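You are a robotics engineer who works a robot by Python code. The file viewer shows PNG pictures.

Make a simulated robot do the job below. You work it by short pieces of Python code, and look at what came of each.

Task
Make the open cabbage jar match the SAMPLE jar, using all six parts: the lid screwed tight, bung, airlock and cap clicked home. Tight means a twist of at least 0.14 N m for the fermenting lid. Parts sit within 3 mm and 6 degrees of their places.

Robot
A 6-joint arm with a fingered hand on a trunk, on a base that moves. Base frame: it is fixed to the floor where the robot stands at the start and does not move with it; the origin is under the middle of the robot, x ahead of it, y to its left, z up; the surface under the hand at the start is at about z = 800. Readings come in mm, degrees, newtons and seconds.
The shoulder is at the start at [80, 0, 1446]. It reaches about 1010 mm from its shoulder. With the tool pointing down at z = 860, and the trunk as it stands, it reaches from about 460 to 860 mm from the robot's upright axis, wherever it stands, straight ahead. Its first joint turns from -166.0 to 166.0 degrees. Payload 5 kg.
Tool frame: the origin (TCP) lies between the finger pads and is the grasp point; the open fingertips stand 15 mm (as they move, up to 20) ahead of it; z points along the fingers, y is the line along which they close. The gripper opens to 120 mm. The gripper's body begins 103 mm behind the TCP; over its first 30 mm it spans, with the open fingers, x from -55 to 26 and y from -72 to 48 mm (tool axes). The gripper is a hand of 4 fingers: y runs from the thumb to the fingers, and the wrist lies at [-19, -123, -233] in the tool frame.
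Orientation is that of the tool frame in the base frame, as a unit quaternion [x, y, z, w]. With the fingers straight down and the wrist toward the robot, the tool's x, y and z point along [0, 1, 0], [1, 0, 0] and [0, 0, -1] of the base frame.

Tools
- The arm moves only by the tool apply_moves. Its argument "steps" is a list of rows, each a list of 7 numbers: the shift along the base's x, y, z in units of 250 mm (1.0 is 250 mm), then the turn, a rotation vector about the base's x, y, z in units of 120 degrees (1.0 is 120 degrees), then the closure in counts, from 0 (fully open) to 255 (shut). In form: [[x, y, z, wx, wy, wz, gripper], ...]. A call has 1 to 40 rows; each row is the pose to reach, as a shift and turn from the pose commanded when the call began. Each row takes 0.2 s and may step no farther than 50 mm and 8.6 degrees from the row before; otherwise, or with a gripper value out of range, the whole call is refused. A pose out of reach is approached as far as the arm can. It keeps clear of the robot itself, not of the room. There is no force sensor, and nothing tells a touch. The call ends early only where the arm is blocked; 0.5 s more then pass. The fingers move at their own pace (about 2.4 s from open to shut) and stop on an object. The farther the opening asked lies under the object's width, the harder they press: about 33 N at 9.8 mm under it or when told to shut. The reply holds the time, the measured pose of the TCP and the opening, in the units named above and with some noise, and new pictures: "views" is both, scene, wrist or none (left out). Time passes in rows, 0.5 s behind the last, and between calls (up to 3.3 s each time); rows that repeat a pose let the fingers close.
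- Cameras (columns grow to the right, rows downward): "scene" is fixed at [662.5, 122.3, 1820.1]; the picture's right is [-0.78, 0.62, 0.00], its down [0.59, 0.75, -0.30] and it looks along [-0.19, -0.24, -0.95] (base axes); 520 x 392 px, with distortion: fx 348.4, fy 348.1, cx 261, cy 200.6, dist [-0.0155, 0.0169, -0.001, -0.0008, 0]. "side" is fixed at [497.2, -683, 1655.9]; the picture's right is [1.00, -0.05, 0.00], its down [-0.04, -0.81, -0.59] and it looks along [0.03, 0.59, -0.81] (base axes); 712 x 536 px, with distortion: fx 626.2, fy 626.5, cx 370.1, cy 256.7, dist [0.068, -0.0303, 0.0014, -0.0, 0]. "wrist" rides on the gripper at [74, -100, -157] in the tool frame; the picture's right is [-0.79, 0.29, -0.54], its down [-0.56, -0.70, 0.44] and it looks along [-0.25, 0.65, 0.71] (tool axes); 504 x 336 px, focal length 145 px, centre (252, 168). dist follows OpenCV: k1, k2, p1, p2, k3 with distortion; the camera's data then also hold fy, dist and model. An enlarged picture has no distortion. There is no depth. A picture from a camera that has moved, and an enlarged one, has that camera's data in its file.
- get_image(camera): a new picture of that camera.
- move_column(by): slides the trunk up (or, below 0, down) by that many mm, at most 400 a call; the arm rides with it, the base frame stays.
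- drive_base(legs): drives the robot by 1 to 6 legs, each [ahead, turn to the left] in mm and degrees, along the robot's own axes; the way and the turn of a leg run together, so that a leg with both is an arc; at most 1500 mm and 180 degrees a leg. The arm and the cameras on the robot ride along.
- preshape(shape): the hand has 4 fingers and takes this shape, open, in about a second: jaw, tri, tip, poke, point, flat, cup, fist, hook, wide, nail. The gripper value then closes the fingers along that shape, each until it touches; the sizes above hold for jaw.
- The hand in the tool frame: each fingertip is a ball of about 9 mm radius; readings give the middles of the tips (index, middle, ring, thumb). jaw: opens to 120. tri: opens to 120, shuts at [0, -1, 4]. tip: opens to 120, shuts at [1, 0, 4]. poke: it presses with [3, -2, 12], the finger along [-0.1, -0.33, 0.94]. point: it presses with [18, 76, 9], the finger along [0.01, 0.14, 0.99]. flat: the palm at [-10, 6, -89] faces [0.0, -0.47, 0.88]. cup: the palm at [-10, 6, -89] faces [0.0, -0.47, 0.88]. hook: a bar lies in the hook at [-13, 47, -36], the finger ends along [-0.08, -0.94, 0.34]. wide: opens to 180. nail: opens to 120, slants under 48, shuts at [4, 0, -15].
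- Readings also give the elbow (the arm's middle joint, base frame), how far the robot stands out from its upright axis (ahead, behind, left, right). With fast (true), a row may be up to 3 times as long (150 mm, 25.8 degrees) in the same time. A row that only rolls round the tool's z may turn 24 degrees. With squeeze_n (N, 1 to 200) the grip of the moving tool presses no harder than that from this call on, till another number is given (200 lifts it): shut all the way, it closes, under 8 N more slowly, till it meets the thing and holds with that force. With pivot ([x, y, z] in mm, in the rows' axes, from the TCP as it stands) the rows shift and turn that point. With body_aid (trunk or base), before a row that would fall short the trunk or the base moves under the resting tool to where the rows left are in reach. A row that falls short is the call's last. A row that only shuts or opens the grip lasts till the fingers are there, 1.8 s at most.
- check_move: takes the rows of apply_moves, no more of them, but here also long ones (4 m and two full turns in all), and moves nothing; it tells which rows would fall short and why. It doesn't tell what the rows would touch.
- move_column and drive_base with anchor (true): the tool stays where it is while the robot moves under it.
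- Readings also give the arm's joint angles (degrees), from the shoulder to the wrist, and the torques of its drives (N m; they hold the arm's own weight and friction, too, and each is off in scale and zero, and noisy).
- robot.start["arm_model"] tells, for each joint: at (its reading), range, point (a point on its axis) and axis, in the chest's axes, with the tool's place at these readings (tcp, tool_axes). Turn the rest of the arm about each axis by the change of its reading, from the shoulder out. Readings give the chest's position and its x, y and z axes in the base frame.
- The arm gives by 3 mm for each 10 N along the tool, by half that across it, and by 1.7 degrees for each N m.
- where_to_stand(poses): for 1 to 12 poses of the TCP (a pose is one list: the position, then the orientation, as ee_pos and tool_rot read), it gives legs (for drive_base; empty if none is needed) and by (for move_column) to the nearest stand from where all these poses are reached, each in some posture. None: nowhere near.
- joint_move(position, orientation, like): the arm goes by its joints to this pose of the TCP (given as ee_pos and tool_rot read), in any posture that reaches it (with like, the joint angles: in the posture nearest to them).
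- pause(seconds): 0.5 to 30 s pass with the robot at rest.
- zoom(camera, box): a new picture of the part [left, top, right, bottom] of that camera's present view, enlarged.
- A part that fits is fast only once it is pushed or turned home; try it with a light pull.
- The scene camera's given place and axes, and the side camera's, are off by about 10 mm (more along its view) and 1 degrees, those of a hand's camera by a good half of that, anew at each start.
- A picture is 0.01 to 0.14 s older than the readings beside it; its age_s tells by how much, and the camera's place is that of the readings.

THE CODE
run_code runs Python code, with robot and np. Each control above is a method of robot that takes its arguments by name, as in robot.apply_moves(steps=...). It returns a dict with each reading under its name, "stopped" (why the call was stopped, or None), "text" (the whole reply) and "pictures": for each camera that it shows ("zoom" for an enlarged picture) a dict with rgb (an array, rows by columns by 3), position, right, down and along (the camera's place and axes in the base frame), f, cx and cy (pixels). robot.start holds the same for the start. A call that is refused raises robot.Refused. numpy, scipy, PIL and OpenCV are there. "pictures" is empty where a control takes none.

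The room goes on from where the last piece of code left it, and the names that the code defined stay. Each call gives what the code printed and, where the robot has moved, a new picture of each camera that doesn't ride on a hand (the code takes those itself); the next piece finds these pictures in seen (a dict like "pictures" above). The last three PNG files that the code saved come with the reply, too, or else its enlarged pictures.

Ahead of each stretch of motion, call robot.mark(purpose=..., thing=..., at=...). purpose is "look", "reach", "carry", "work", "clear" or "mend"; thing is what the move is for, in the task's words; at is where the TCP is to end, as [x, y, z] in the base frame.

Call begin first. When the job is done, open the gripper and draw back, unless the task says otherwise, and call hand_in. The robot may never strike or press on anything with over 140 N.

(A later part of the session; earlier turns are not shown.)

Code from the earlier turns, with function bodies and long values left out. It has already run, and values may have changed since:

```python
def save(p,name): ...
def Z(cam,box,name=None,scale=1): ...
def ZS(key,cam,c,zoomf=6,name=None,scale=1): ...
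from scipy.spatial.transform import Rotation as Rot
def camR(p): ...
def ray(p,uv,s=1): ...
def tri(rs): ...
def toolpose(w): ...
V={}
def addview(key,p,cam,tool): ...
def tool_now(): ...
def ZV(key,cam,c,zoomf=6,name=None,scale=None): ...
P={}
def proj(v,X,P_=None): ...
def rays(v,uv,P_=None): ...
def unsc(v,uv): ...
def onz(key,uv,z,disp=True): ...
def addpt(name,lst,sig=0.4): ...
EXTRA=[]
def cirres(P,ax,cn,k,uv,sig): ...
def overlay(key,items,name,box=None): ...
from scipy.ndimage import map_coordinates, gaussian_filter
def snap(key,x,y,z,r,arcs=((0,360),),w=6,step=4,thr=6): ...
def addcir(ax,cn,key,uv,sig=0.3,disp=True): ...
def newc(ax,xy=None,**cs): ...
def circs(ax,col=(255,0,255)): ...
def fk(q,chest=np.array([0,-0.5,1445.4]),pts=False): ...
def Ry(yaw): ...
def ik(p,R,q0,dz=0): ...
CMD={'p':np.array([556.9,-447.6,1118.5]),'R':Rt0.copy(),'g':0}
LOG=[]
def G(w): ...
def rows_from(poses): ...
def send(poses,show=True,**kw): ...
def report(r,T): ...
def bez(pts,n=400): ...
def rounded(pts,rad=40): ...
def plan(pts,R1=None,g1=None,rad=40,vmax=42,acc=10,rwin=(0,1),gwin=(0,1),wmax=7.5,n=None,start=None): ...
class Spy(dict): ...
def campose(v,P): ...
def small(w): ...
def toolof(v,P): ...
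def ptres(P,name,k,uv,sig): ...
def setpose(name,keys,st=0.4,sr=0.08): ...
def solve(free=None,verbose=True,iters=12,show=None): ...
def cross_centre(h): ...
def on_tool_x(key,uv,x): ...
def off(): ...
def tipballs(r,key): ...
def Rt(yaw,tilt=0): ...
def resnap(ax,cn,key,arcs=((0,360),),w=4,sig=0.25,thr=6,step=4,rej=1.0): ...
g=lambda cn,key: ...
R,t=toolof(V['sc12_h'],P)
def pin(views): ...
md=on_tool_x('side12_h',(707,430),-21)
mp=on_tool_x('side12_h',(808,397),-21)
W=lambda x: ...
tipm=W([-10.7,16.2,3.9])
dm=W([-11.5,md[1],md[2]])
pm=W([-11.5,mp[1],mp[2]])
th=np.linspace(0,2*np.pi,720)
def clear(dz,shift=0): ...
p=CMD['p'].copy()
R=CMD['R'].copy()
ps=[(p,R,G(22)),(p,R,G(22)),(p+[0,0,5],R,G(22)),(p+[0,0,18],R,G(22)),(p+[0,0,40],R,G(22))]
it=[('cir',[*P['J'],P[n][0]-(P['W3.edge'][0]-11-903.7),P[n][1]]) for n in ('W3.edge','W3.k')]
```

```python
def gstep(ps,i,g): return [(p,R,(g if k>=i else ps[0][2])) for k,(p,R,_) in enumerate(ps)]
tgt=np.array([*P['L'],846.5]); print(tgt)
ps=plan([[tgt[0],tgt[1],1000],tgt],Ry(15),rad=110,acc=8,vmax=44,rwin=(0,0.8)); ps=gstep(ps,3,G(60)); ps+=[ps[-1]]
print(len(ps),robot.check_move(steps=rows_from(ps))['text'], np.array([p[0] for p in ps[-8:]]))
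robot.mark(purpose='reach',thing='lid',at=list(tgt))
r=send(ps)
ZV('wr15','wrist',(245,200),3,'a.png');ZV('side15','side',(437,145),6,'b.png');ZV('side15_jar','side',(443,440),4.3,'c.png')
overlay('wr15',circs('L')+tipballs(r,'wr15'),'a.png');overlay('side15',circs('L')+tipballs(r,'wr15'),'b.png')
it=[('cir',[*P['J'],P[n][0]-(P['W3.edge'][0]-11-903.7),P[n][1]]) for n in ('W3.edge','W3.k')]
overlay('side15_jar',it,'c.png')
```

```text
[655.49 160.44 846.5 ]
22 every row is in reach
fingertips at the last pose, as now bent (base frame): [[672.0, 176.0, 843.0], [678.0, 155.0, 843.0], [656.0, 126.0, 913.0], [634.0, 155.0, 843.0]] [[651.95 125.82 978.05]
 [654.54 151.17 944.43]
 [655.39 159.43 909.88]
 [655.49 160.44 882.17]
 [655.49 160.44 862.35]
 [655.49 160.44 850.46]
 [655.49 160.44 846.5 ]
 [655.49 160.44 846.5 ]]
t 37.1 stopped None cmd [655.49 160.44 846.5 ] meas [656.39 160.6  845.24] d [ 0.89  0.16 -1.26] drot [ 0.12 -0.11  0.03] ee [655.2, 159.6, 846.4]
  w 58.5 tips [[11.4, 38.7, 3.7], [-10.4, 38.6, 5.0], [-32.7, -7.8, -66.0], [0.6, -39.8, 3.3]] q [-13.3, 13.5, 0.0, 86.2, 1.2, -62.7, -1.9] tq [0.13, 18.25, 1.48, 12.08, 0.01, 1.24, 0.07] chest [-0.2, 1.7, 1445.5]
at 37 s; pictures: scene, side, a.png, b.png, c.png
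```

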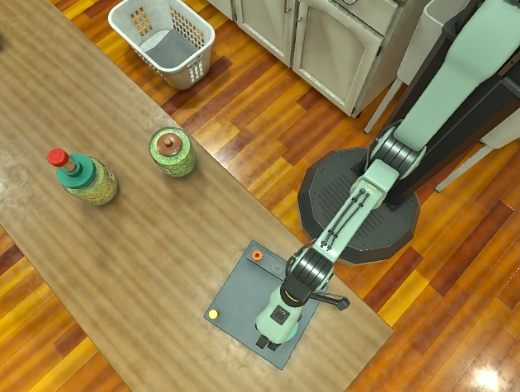

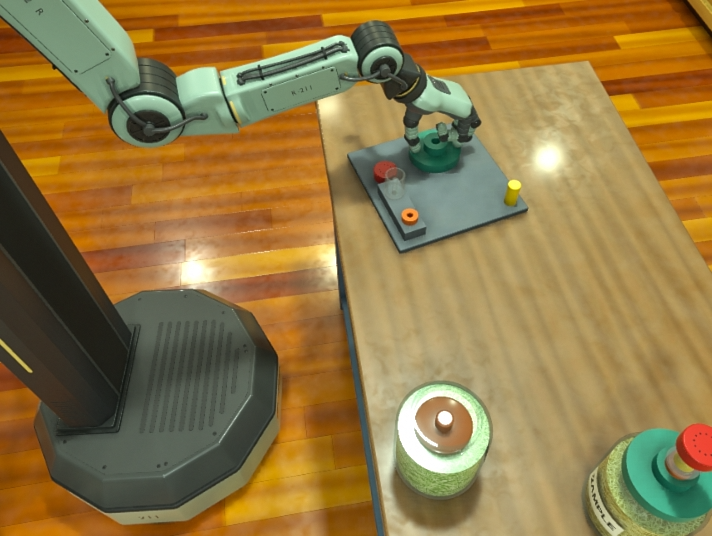

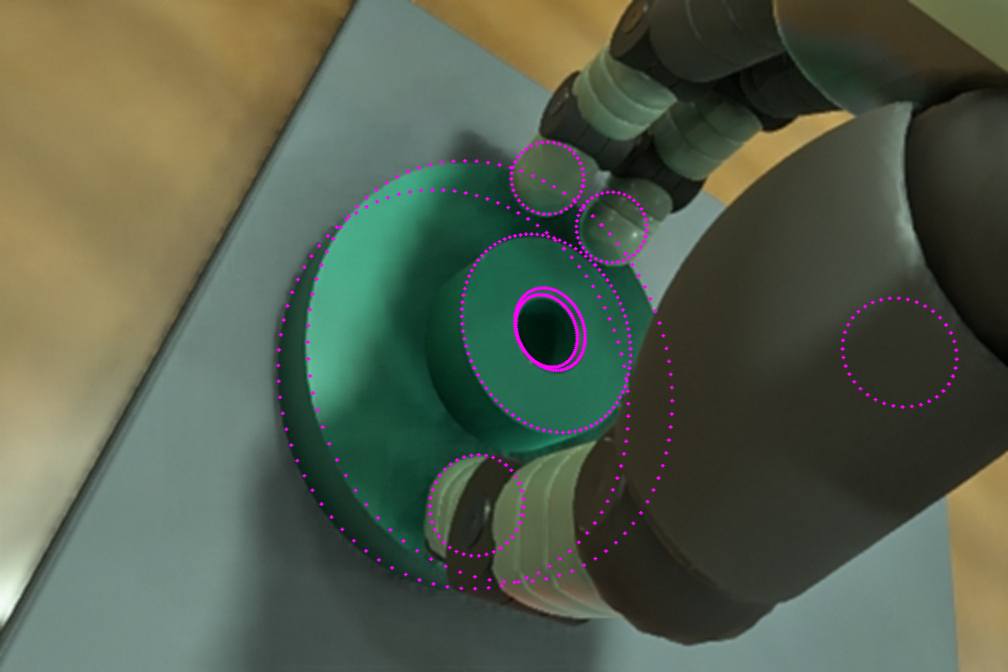

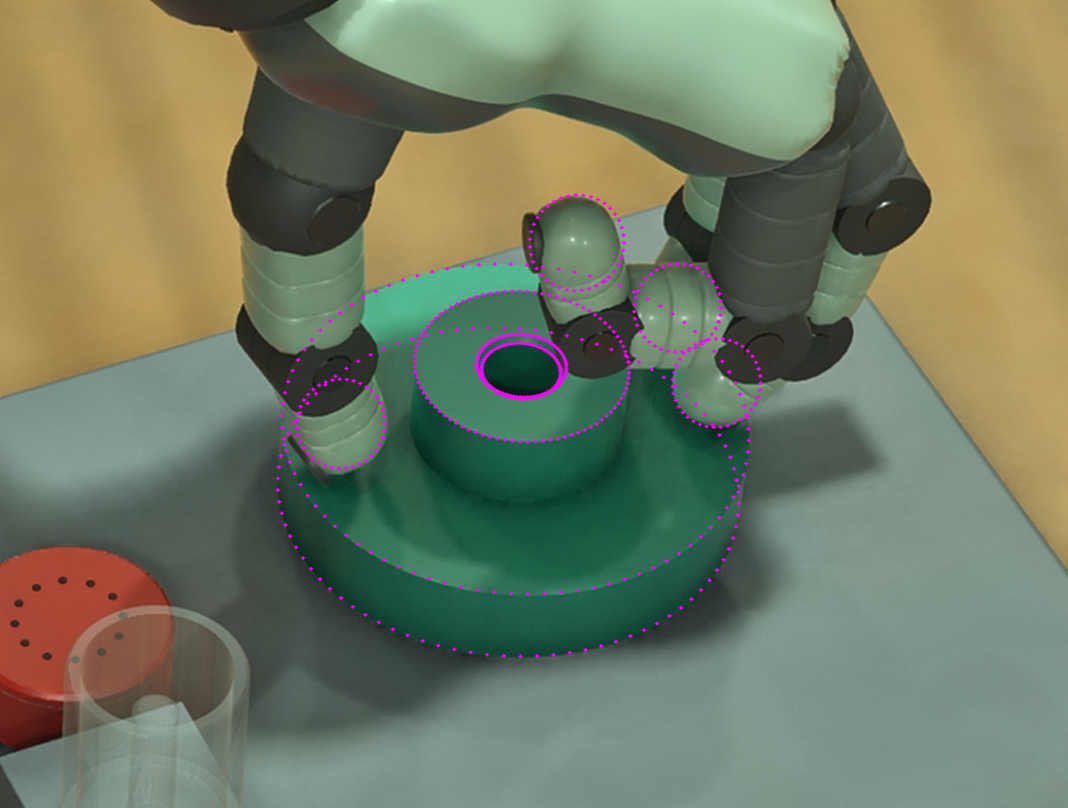

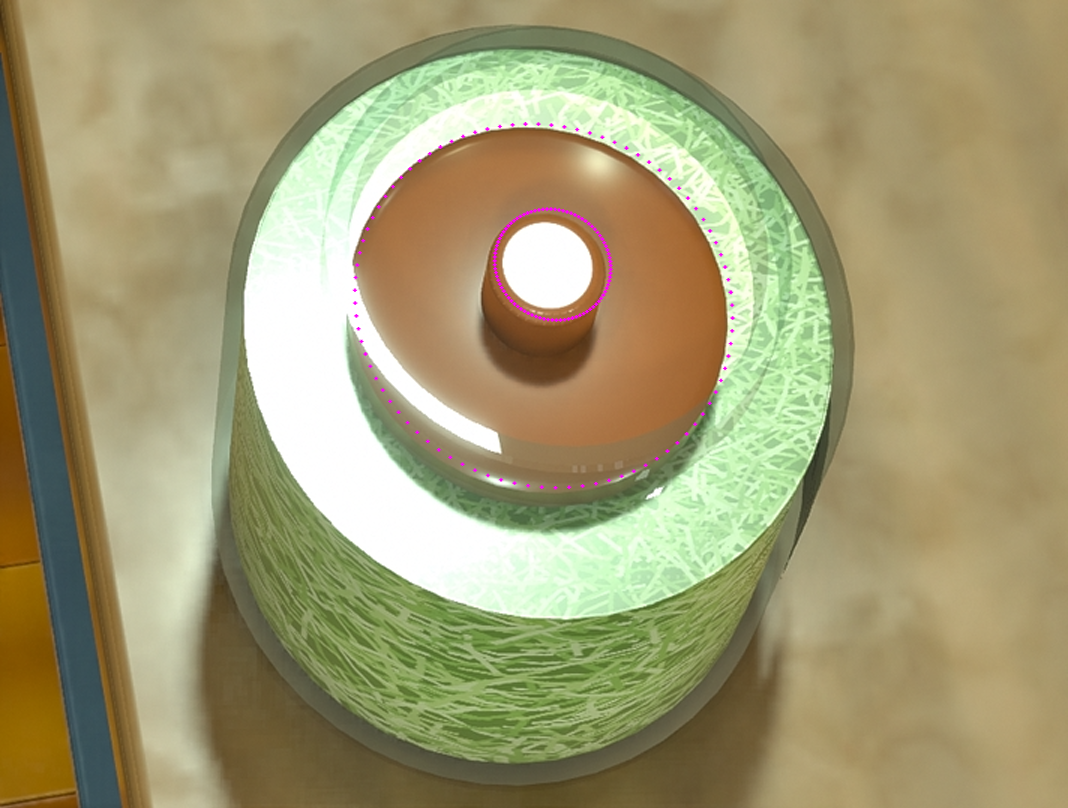

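```python
p=CMD['p']+[-0.3,0,0]
r=send([(p,CMD['R'],G(50)),(p,CMD['R'],255)],squeeze_n=12)
ZV('wr16','wrist',(245,200),3,'a.png');ZV('side16','side',(437,145),6,'b.png')
overlay('wr16',circs('L')+tipballs(r,'wr16'),'a.png');overlay('side16',circs('L')+tipballs(r,'wr16'),'b.png')
```

```text
t 39.4 stopped None cmd [655.19 160.44 846.5 ] meas [656.54 160.64 845.44] d [ 1.34  0.2  -1.06] drot [ 0.14 -0.17  0.03] ee [655.4, 159.7, 846.7]
  w 37.8 tips [[11.8, 25.9, 4.7], [-10.7, 27.0, 4.3], [-33.2, -8.3, -71.9], [0.4, -28.2, 2.8]] q [-13.3, 13.5, 0.0, 86.2, 1.2, -62.6, -1.9] tq [0.04, 17.86, 1.23, 11.41, 0.09, 1.15, 0.01] chest [-0.1, 1.7, 1445.5]
at 39 s; pictures: scene, side, a.png, b.png
```

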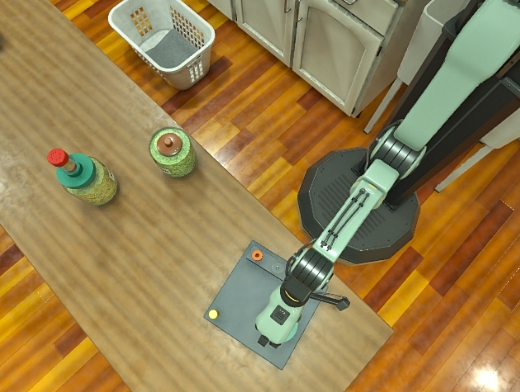

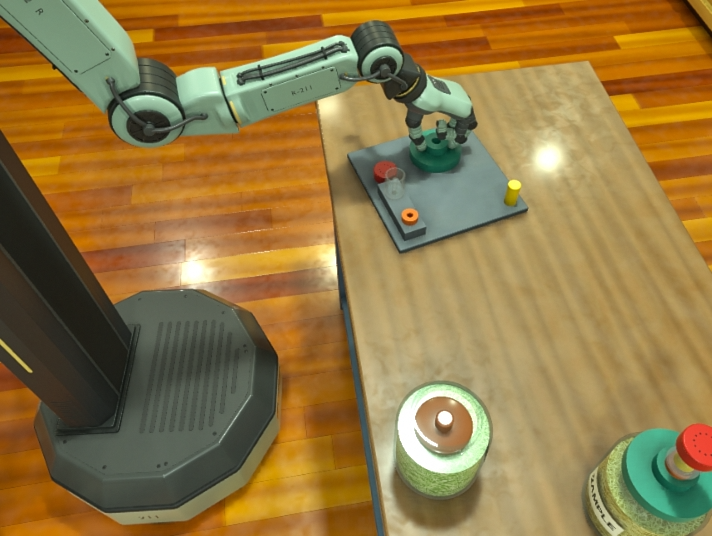

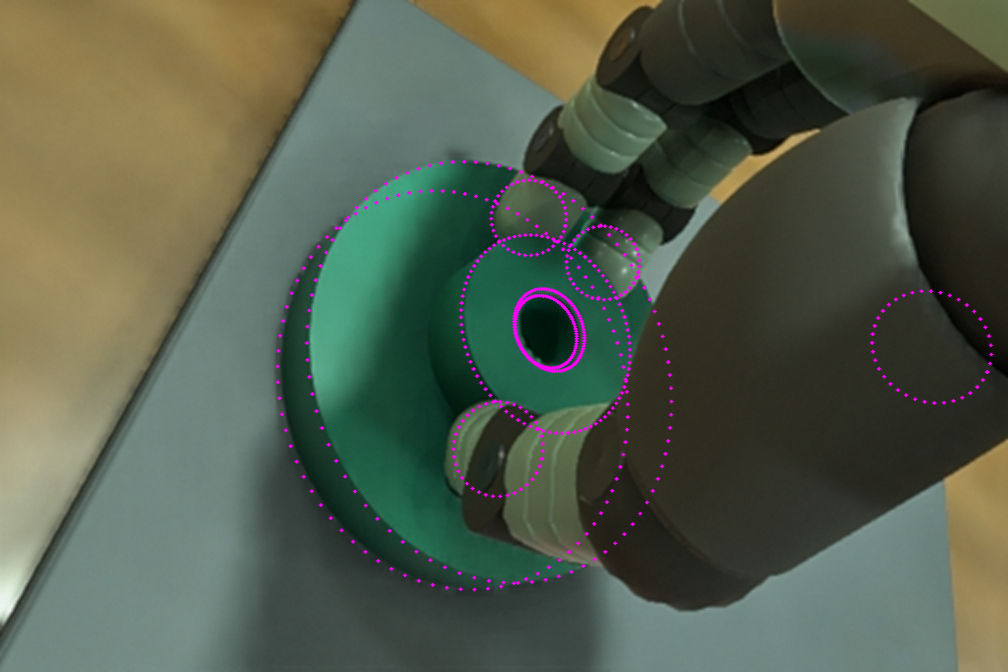

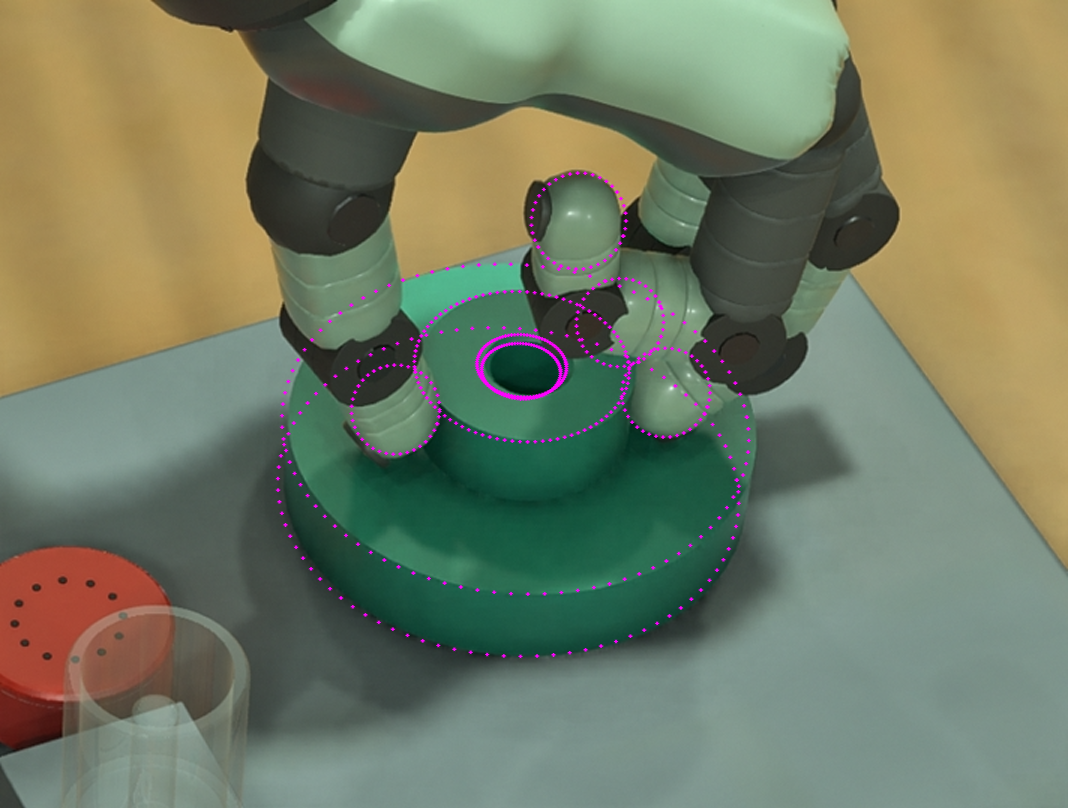

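```python
hov=np.array([P['J'][0]-0.3,P['J'][1],988])
p=CMD['p']
ps=plan([[p[0],p[1],1025],[hov[0],hov[1],1025],hov],Ry(50),rad=[150,60],acc=8,vmax=42,rwin=(0.15,0.9)); ps+=[ps[-1]]
print(len(ps),robot.check_move(steps=rows_from(ps))['text'])
robot.mark(purpose='carry',thing='lid',at=list(hov))
r=send(ps)
ZV('wr17','wrist',(230,205),2.5,'a.png');ZV('side17','side',(443,420),4,'b.png');ZV('sc17','scene',(165,138),6,'c.png');
```

```text
24 every row is in reach
fingertips at the last pose, as now bent (base frame): [[608.0, -376.0, 983.0], [625.0, -390.0, 984.0], [619.0, -431.0, 1060.0], [581.0, -425.0, 985.0]]
t 44.5 stopped None cmd [ 599.28 -403.25  988.  ] meas [ 599.48 -402.5   985.57] d [ 0.21  0.74 -2.43] drot [ 0.18 -0.13  0.27] ee [599.4, -403.9, 986.9]
  w 35.3 tips [[11.8, 25.9, 4.7], [-10.7, 27.0, 4.3], [-32.4, -5.3, -78.7], [0.0, -28.7, 4.4]] q [48.3, 51.2, 0.0, 45.1, 37.4, -100.0, -93.0] tq [0.6, 29.86, 1.9, 10.68, 1.4, -0.2, -0.06] chest [-0.1, 1.5, 1445.5]
at 45 s; pictures: scene, side, a.png, b.png, c.png
```

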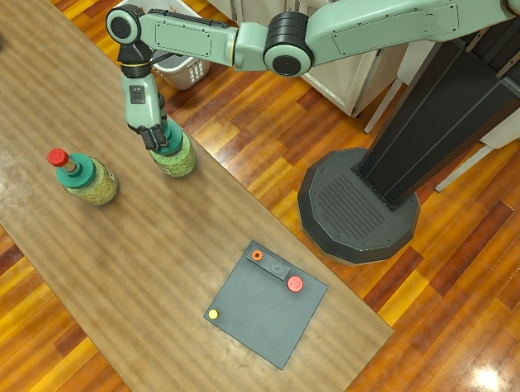

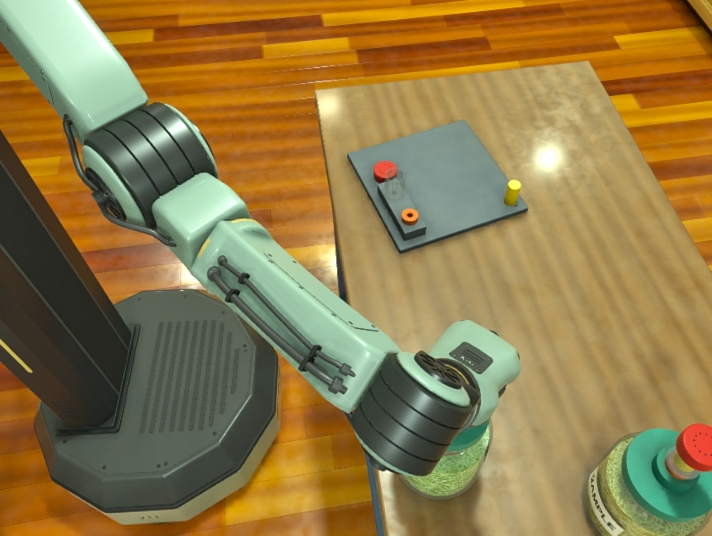

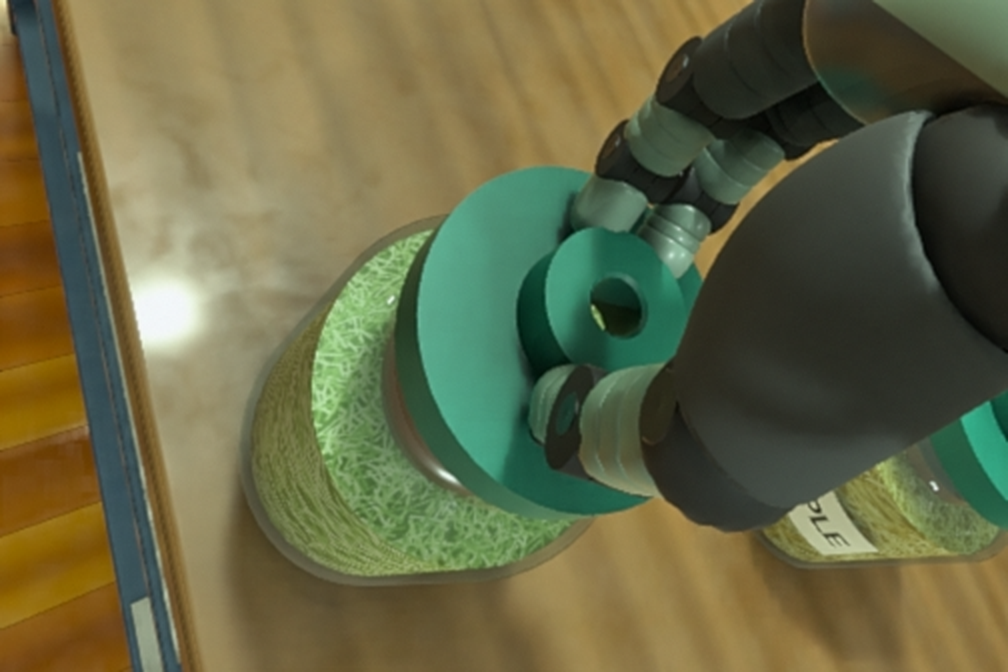

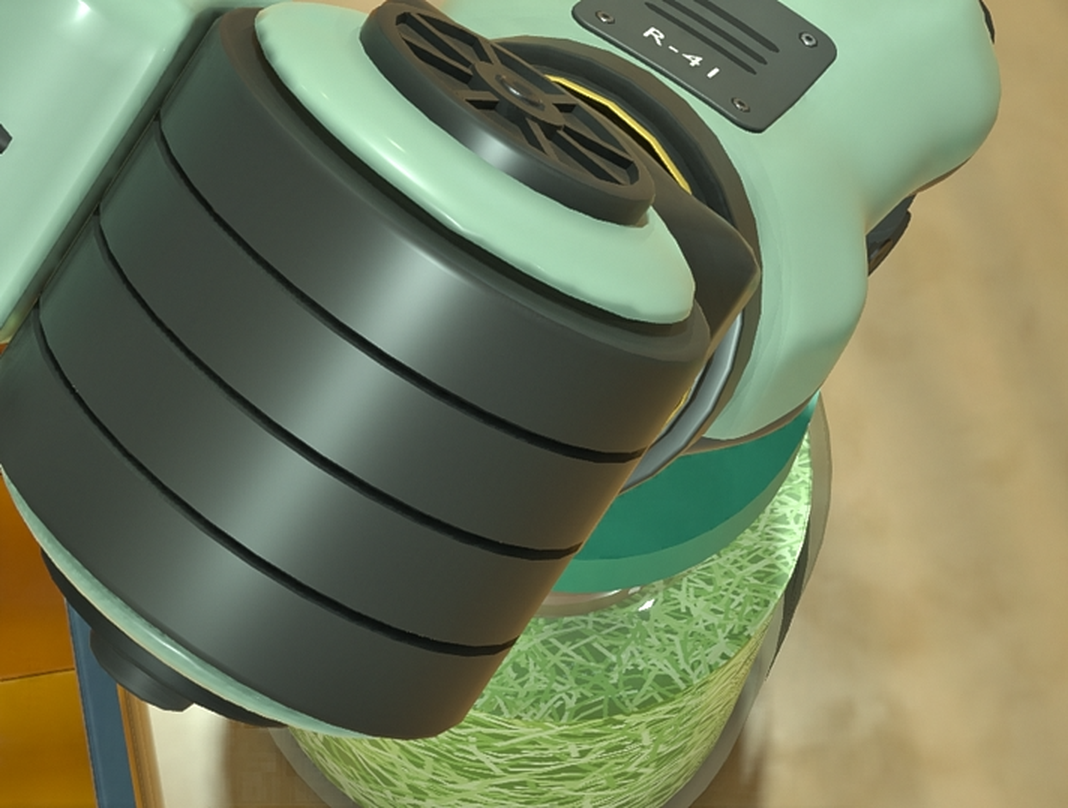

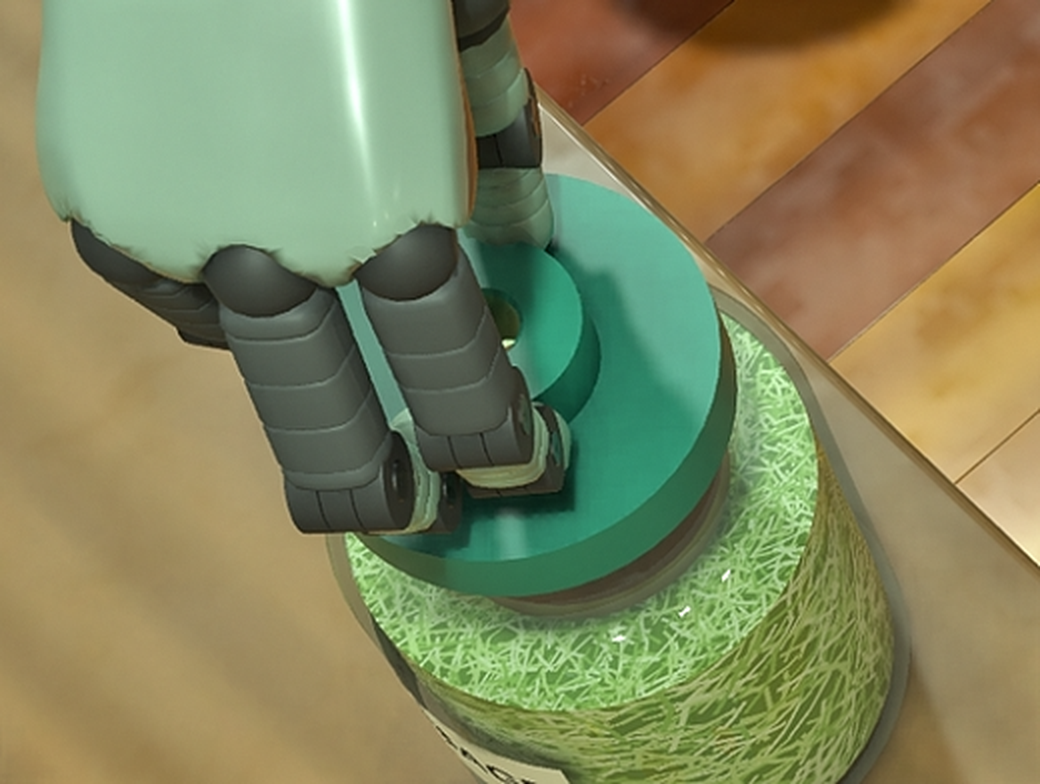

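```python
def partframe(x): return small(np.array([x[3],x[4],0.])),x[:3]
def tres(Q,pn,h,rad,k,uv,sig):
    Rp,c=partframe(Q[pn]); o,d=rays(V[k],uv,Q); o=Rp.T@(o-c); d=d@Rp
    X=o+d*((h-o[2])/d[:,2])[:,None]; n=np.linalg.norm(X[:,:2],axis=1); nn=X[:,:2]/n[:,None]
    tg=np.stack([-nn[:,1],nn[:,0],0*n],1); m=np.cross(tg,d); m/=np.linalg.norm(m,axis=1,keepdims=True)
    return (n-rad)*np.abs(m[:,0]*nn[:,0]+m[:,1]*nn[:,1])/sig/np.sqrt(max(len(uv)/6,1))
TC={}
def addt(pn,h,rad,k,uv,sig=0.3,disp=True):
    uv=unsc(V[k],uv) if disp else np.array(uv)
    key=(pn,h,rad,k)
    if key not in TC: EXTRA.append(lambda Q,key=key: tres(Q,key[0],key[1],key[2],key[3],*TC[key]))
    TC[key]=(uv,sig)
def tcirc(pn,h,rad,n=90):
    Rp,c=partframe(P[pn]); th=np.linspace(0,2*np.pi,n); return np.stack([rad*np.cos(th),rad*np.sin(th),h+0*th],1)@Rp.T+c
def tov(pn,prof): return [('pts',tcirc(pn,h,r_)) for h,r_ in prof]
def refine(key,uv,pn,h,rad,w=2.5,dens=True):
    # snap to the edge along the arc that the picked points span
    v=V[key]; im=gaussian_filter(np.asarray(v['rgb']).astype(float),(0.7,0.7,0))
    C=proj(v,tcirc(pn,h,rad,361)); out=[]
    idx=[np.argmin(np.linalg.norm(C-q,axis=1)) for q in uv]
    for i0 in idx:
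        for i in (i0-4,i0,i0+4):
            i%=360; t=C[i+1]-C[i]; t/=np.linalg.norm(t); n=np.array([t[1],-t[0]]); s_=np.arange(-w,w+.01,.25); pr=0
            for dt in (-1.5,0,1.5):
                pts=C[i]+s_[:,None]*n+dt*t
                pr=pr+np.stack([map_coordinates(im[:,:,ch],[pts[:,1],pts[:,0]],order=1) for ch in range(3)],1)/3
            g=np.linalg.norm(np.gradient(pr,0.25,axis=0),axis=1); j=np.argmax(g)
            if g[j]<4 or j<2 or j>len(g)-3: continue
            lo=max(j-4,0);hi=min(j+5,len(g)); ww=np.maximum(g[lo:hi]-0.6*g[j],0); out.append(C[i]+n*(s_[lo:hi]@ww/ww.sum()))
    return np.array(out)
def refit(pn):
    for key in list(TC):
        if key[0]==pn:
            uv=refine(key[3],TC[key][0],pn,key[1],key[2])
            if len(uv)>=3: TC[key]=(uv,TC[key][1])
print({n:P[n] for n in P if n.startswith('L')})
LP={'top':(0,48.33),'bot':(-18.3,48.33),'boss':(17.0,22.0),'bossb':(0,22.0),'ch':(17.0,9.2)}
setpose('pose17',['wr17','side17','sc17'],st=0.8,sr=0.1)
P['Lid17']=np.array([599.5,-403,971,0,0.])
addt('Lid17',*LP['top'],'wr17',[(416,320),(440,230),(480,185),(555,167),(440,410),(500,484),(560,512),(620,512)])
addt('Lid17',*LP['bot'],'wr17',[(395,335),(410,412),(460,481),(520,515)])
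addt('Lid17',*LP['boss'],'wr17',[(546,285),(565,241),(600,227),(562,350),(685,310)])
addt('Lid17',*LP['ch'],'wr17',[(589,300),(615,272),(647,315),(622,341)])
addt('Lid17',*LP['bossb'],'wr17',[(517,315),(527,275),(527,357)])
addt('Lid17',*LP['top'],'sc17',[(721,340),(680,235),(600,185),(690,455),(600,535),(490,562),(400,548)])
addt('Lid17',*LP['bot'],'sc17',[(737,385),(705,493),(620,571),(510,597),(420,581)])
addt('Lid17',*LP['boss'],'sc17',[(583,315),(560,265),(560,374)])
addt('Lid17',*LP['top'],'side17',[(620,559),(700,534),(770,477)])
addt('Lid17',*LP['bot'],'side17',[(600,592),(690,568),(770,503)])
addcir('J','J.cab','wr17',[(311,400),(325,320),(380,256),(330,475),(400,555),(480,570),(550,544)],0.4)
addpt('T_sA',[('side17',(606,17))],0.3);addpt('T_sD',[('side17',(741,105))],0.3);addpt('T_sC',[('side17',(809,40))],0.3)
solve(verbose=False);refit('Lid17');solve(show=['Lid17','J','cam','pose17'])
for k,n in (('wr17','a.png'),('side17','b.png'),('sc17','c.png')): overlay(k,tov('Lid17',LP.values())+[('cir',[*P['J'],*P['J.cab']])],n)
print(toolof(V['wr17'],P))
```

```text
{'L': array([655.49, 160.44]), 'L.top': array([830.43,  48.3 ]), 'L.bot': array([812.27,  48.28]), 'L.boss': array([847.15,  21.97]), 'L.ch': array([847.18,   9.15]), 'L.hole': array([845.7 ,   8.09])}
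cost 169.2 its 4 worst [(4.2, ('cir', 'J.cbot', 'sc_jar')), (4.0, ('cir', 'J.cab', 'side_jar')), (4.0, ('cir', 'L.top', 'side_lid')), (3.9, ('pt', 'r2', 'wr4')), (3.8, ('cir', 'S.top', 'side_samp')), (3.8, ('ex', 15))]
cost 163.6 its 3 worst [(4.3, ('cir', 'J.cbot', 'sc_jar')), (4.0, ('cir', 'J.cab', 'side_jar')), (4.0, ('cir', 'L.top', 'side_lid')), (3.8, ('pt', 'r2', 'wr4')), (3.8, ('cir', 'S.top', 'side_samp')), (3.4, ('pt', 'r2', 'sc_rack'))]
cam_scene [-6.02  3.38 23.88 -0.08 -0.87  0.19] +- [1.47 1.51 1.48 0.08 0.08 0.09]
cam_side [-0.49  0.35 -6.73 -0.16 -0.27 -0.25] +- [1.13 1.19 1.31 0.06 0.07 0.09]
cam_wrist [ 0.77 -0.13  5.84 -0.29  0.39 -0.14] +- [0.71 0.79 0.97 0.12 0.11 0.1 ]
J [ 599.95 -403.94] +- [0.65 0.63]
J.cab [903.24  56.38] +- [1.07 0.09]
J.cbot [806.83  56.1 ] +- [1.43 0.22]
J.bot [799.74  58.78] +- [1.96 0.47]
J.rimi [941.76  37.76] +- [1.68 0.36]
J.rimo [941.85  44.21] +- [1.82 0.85]
J.neck [927.64  37.75] +- [1.7 0.4]
pose17 [ 0.25  0.69  0.31  0.06 -0.04 -0.01] +- [0.56 0.58 0.52 0.08 0.08 0.1 ]
Lid17 [ 600.91 -402.52  969.98   -0.34   -0.67] +- [0.65 0.63 1.06 0.29 0.31]
(array([[-0.77,  0.64,  0.  ],
       [ 0.64,  0.77,  0.  ],
       [ 0.  ,  0.01, -1.  ]]), array([ 599.73, -401.82,  985.87]))
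at 45 s; pictures: a.png, b.png, c.png
```

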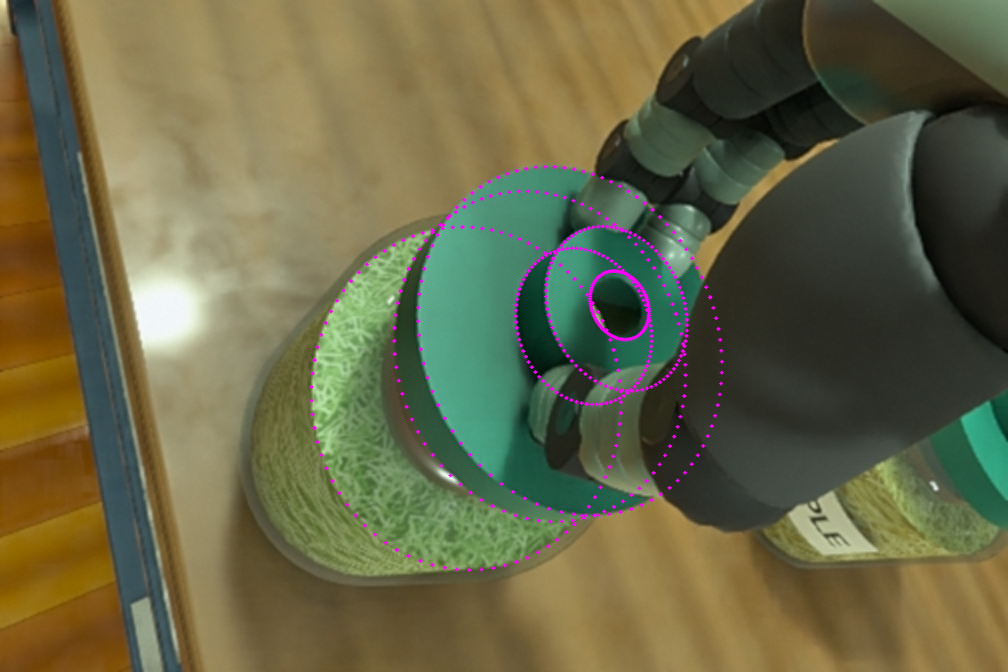

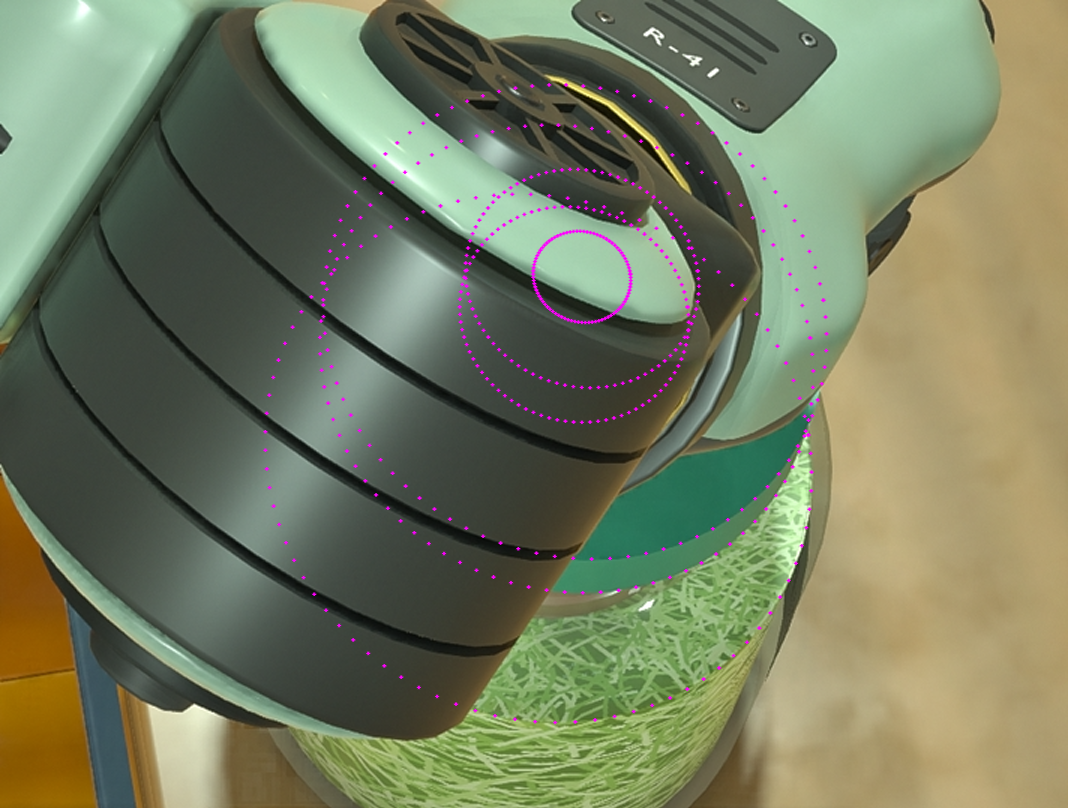

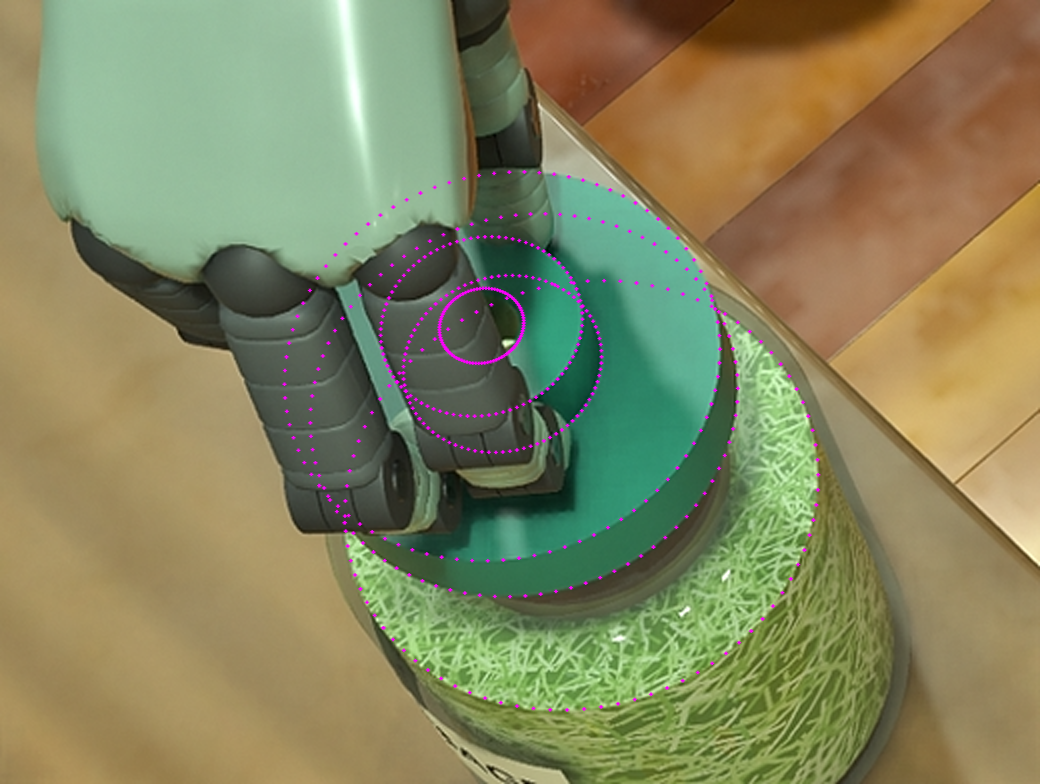

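```python
p=CMD['p']+[-1.0,-1.4,-20.5]
R=Rot.from_rotvec(np.radians([0.15,0.4,0])).as_matrix()@CMD['R']
robot.mark(purpose='carry',thing='lid',at=list(p))
ps=plan([CMD['p']+[-1.0,-1.4,-4],p],R,rad=3,acc=2,vmax=5); ps+=[ps[-1]]
r=send(ps)
def trackfit(new,old,views,dx=(0,0,0),prof=None,w=4,show=True):
    # views: list of (new view, old view): reuse the old arcs, snap, and fit the part alone
    P[new]=P[old].copy(); P[new][:3]+=dx
    for rep in range(3):
        for key in [k for k in TC if k[0]==old]:
            for nv,ov in views:
                if key[3]!=ov: continue
                C=proj(V[ov],tcirc(old,key[1],key[2],361)); idx=sorted(set(int(np.argmin(np.linalg.norm(C-q,axis=1))) for q in TC[key][0]))
                uv=refine(nv,proj(V[nv],tcirc(new,key[1],key[2],361))[idx[1::3] if len(idx)>5 else idx],new,key[1],key[2],w=[w*2,w,2.5][rep])
                if len(uv)>=3: addt(new,key[1],key[2],nv,uv,0.3,disp=False)
        solve(free={new},verbose=(rep==2 and show))
ZV('wr18','wrist',(230,205),2.5);ZV('side18','side',(443,420),4);ZV('sc18','scene',(165,138),6)
trackfit('Lid18','Lid17',[('side18','side17'),('sc18','sc17')],dx=(-1,-1.4,LOG[-1][2][1][2]-LOG[-2][2][1][2]))
for k,n in (('wr18','a.png'),('side18','b.png'),('sc18','c.png')): overlay(k,tov('Lid18',LP.values())+[('cir',[*P['J'],*P['J.cab']])],n)
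```

```text
t 46.2 stopped None cmd [ 598.28 -404.65  967.5 ] meas [ 599.44 -404.23  970.29] d [1.17 0.42 2.79] drot [-0.11  0.04  0.39] ee [599.0, -404.4, 971.2]
  w 35.1 tips [[11.8, 25.9, 4.7], [-11.2, 28.2, 4.4], [-32.4, -5.3, -78.7], [0.0, -28.7, 4.4]] q [48.3, 52.2, 0.0, 40.4, 36.7, -97.5, -95.0] tq [1.93, 26.95, 1.99, 9.19, 0.37, 0.12, -0.12] chest [-0.6, 2.2, 1445.6]
cost 94.8 its 4 worst [(9.7, ('ex', 24)), (8.2, ('ex', 20)), (4.8, ('ex', 23)), (2.4, ('ex', 21)), (0.6, ('ex', 22))]
cost 14.6 its 2 worst [(3.2, ('ex', 24)), (3.2, ('ex', 20)), (2.0, ('ex', 23)), (1.9, ('ex', 21)), (0.7, ('ex', 22))]
cost 3.7 its 2 worst [(2.0, ('ex', 21)), (1.6, ('ex', 23)), (0.7, ('ex', 20)), (0.5, ('ex', 24)), (0.4, ('ex', 22))]
Lid18 [ 600.09 -403.96  954.33    0.13    0.51] +- [0.1  0.09 0.21 0.37 0.4 ]
at 46 s; pictures: scene, side, a.png, b.png, c.png
```

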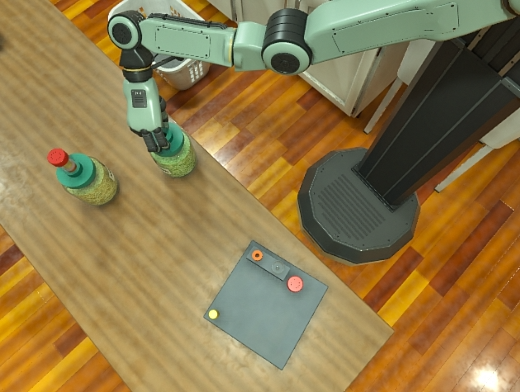

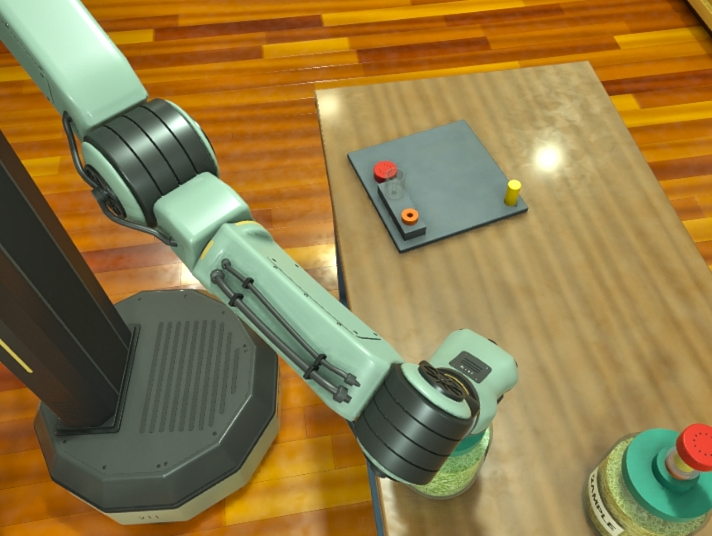

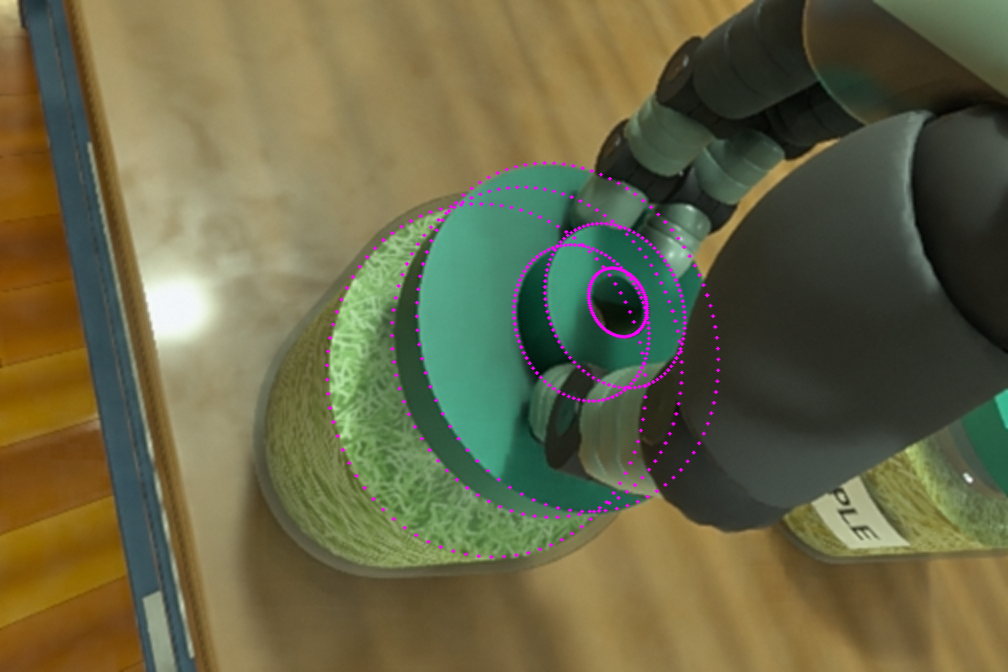

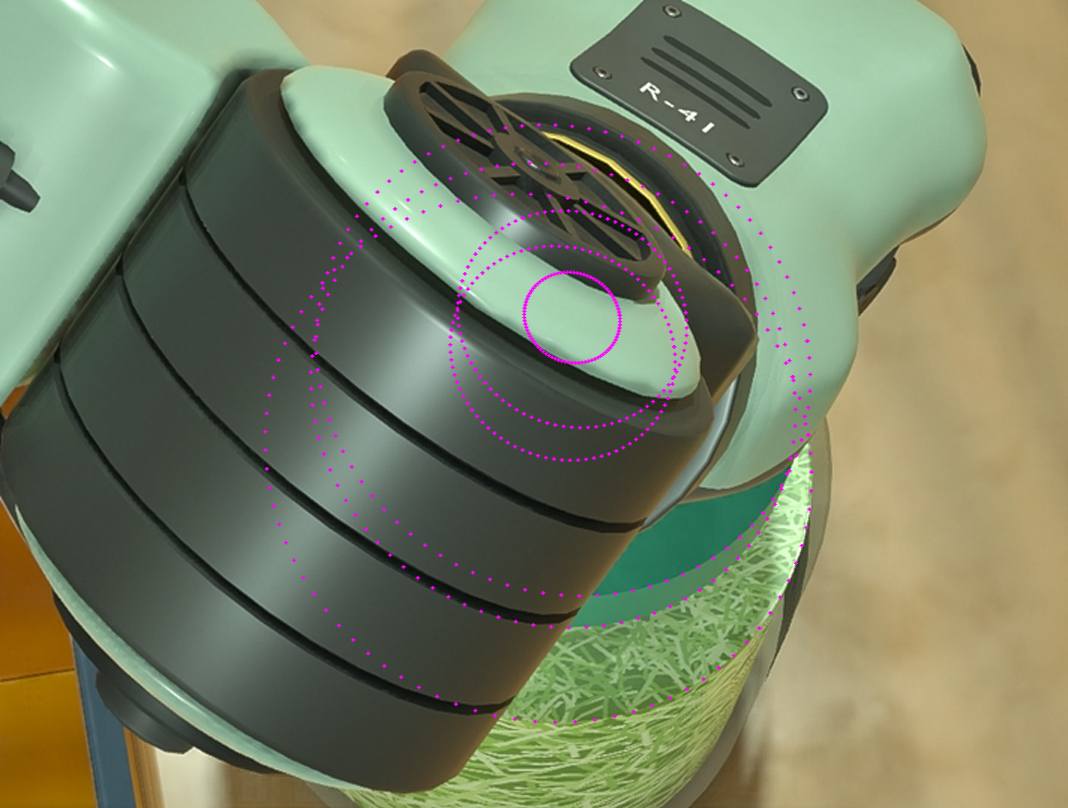

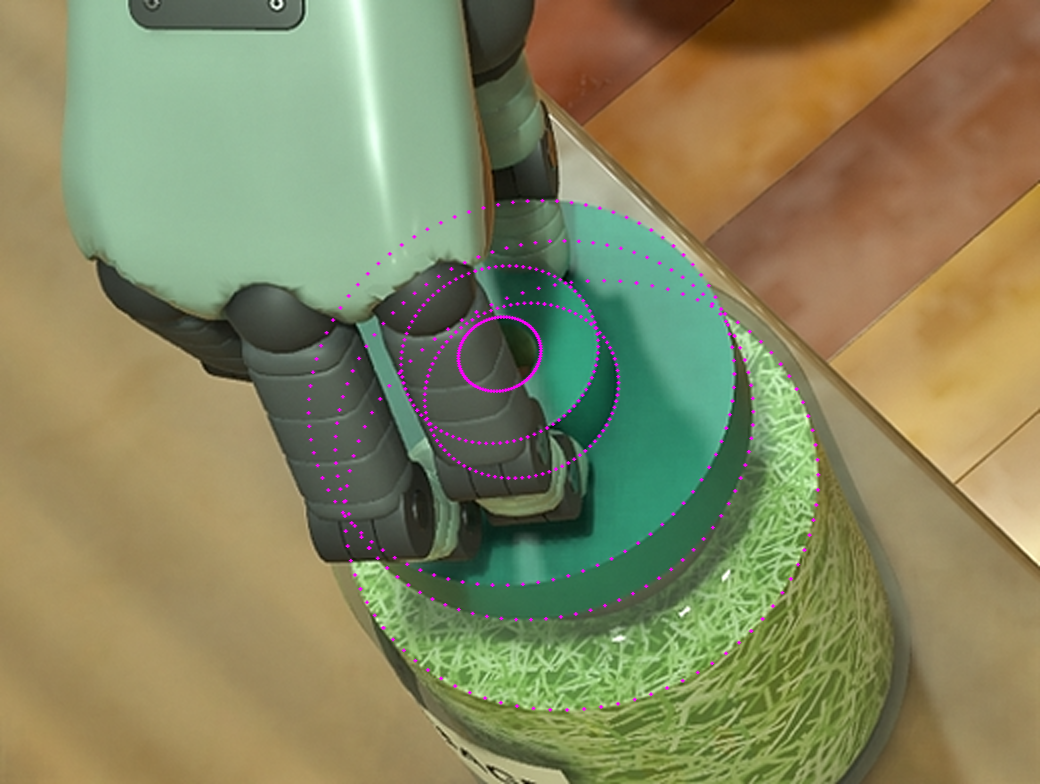

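```python
piv=np.array([-1.0,0.3,0])
def offs(yaw): return np.array([np.interp(yaw,[-140,-60,0,50],[0,0,0,0.4]),np.interp(yaw,[-140,-60,0,50],[0.6,0.3,0.3,1.2]),np.interp(yaw,[-140,-90,0,50],[-1.8,-0.7,-0.7,-2.1])])
def screwpose(yaw,z,g=255,axis=None):
    R=Ry(yaw); ax=P['J'] if axis is None else axis
    return (np.array([ax[0],ax[1],z])-R@piv-offs(yaw),R,g)
def prof(total,vmax=8.2,acc=2.5):
    L=abs(total); ta=min(vmax/acc,np.sqrt(L/acc)); T=ta+L/(acc*ta); N=int(np.ceil(T)); tt=np.arange(1,N+1)/N*T
    return np.where(tt<ta,0.5*acc*tt**2,np.where(tt>T-ta,L-0.5*acc*(T-tt)**2,0.5*acc*ta**2+acc*ta*(tt-ta)))/L
print(screwpose(50,965.4)[0],CMD['p'])
ps=[screwpose(50-190*u,965.8-2.5*u) for u in prof(190)]
print(len(ps),robot.check_move(steps=rows_from(ps))['text'])
robot.mark(purpose='work',thing='lid',at=list(ps[-1][0]))
r=send(ps,squeeze_n=15)
ZV('wr19','wrist',(230,205),2.5,'a.png');ZV('side19','side',(443,420),4,'b.png');ZV('sc19','scene',(168,146),6,'c.png');
```

```text
[ 598.59 -404.73  967.5 ] [ 598.28 -404.65  967.5 ]
27 would fall short: row 25, 26, 27 (row 25: the arm is stretched; short by 3.0 mm and 162.0 degrees; another posture of the arm reaches the last pose; with body_aid the robot looks for a place from which the rows are in reach)
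fingertips at the last pose, as now bent (base frame): [[588.0, -430.0, 960.0], [572.0, -415.0, 961.0], [583.0, -377.0, 1043.0], [622.0, -387.0, 961.0]]
t 52.0 stopped None cmd [ 600.82 -405.11  965.1 ] meas [ 600.29 -404.96  968.61] d [-0.53  0.16  3.51] drot [-0.14 -0.24  0.08] ee [602.6, -405.1, 967.7]
  w 36.4 tips [[10.6, 25.4, 4.7], [-11.0, 26.7, 5.5], [-32.4, -5.3, -78.7], [0.5, -28.2, 2.8]] q [27.3, 49.9, 0.0, 44.7, -35.5, -106.9, 105.9] tq [0.49, 25.29, 1.05, 8.6, -0.96, -0.46, -0.03] chest [-0.5, 1.9, 1445.5]
at 52 s; pictures: scene, side, a.png, b.png, c.png
```

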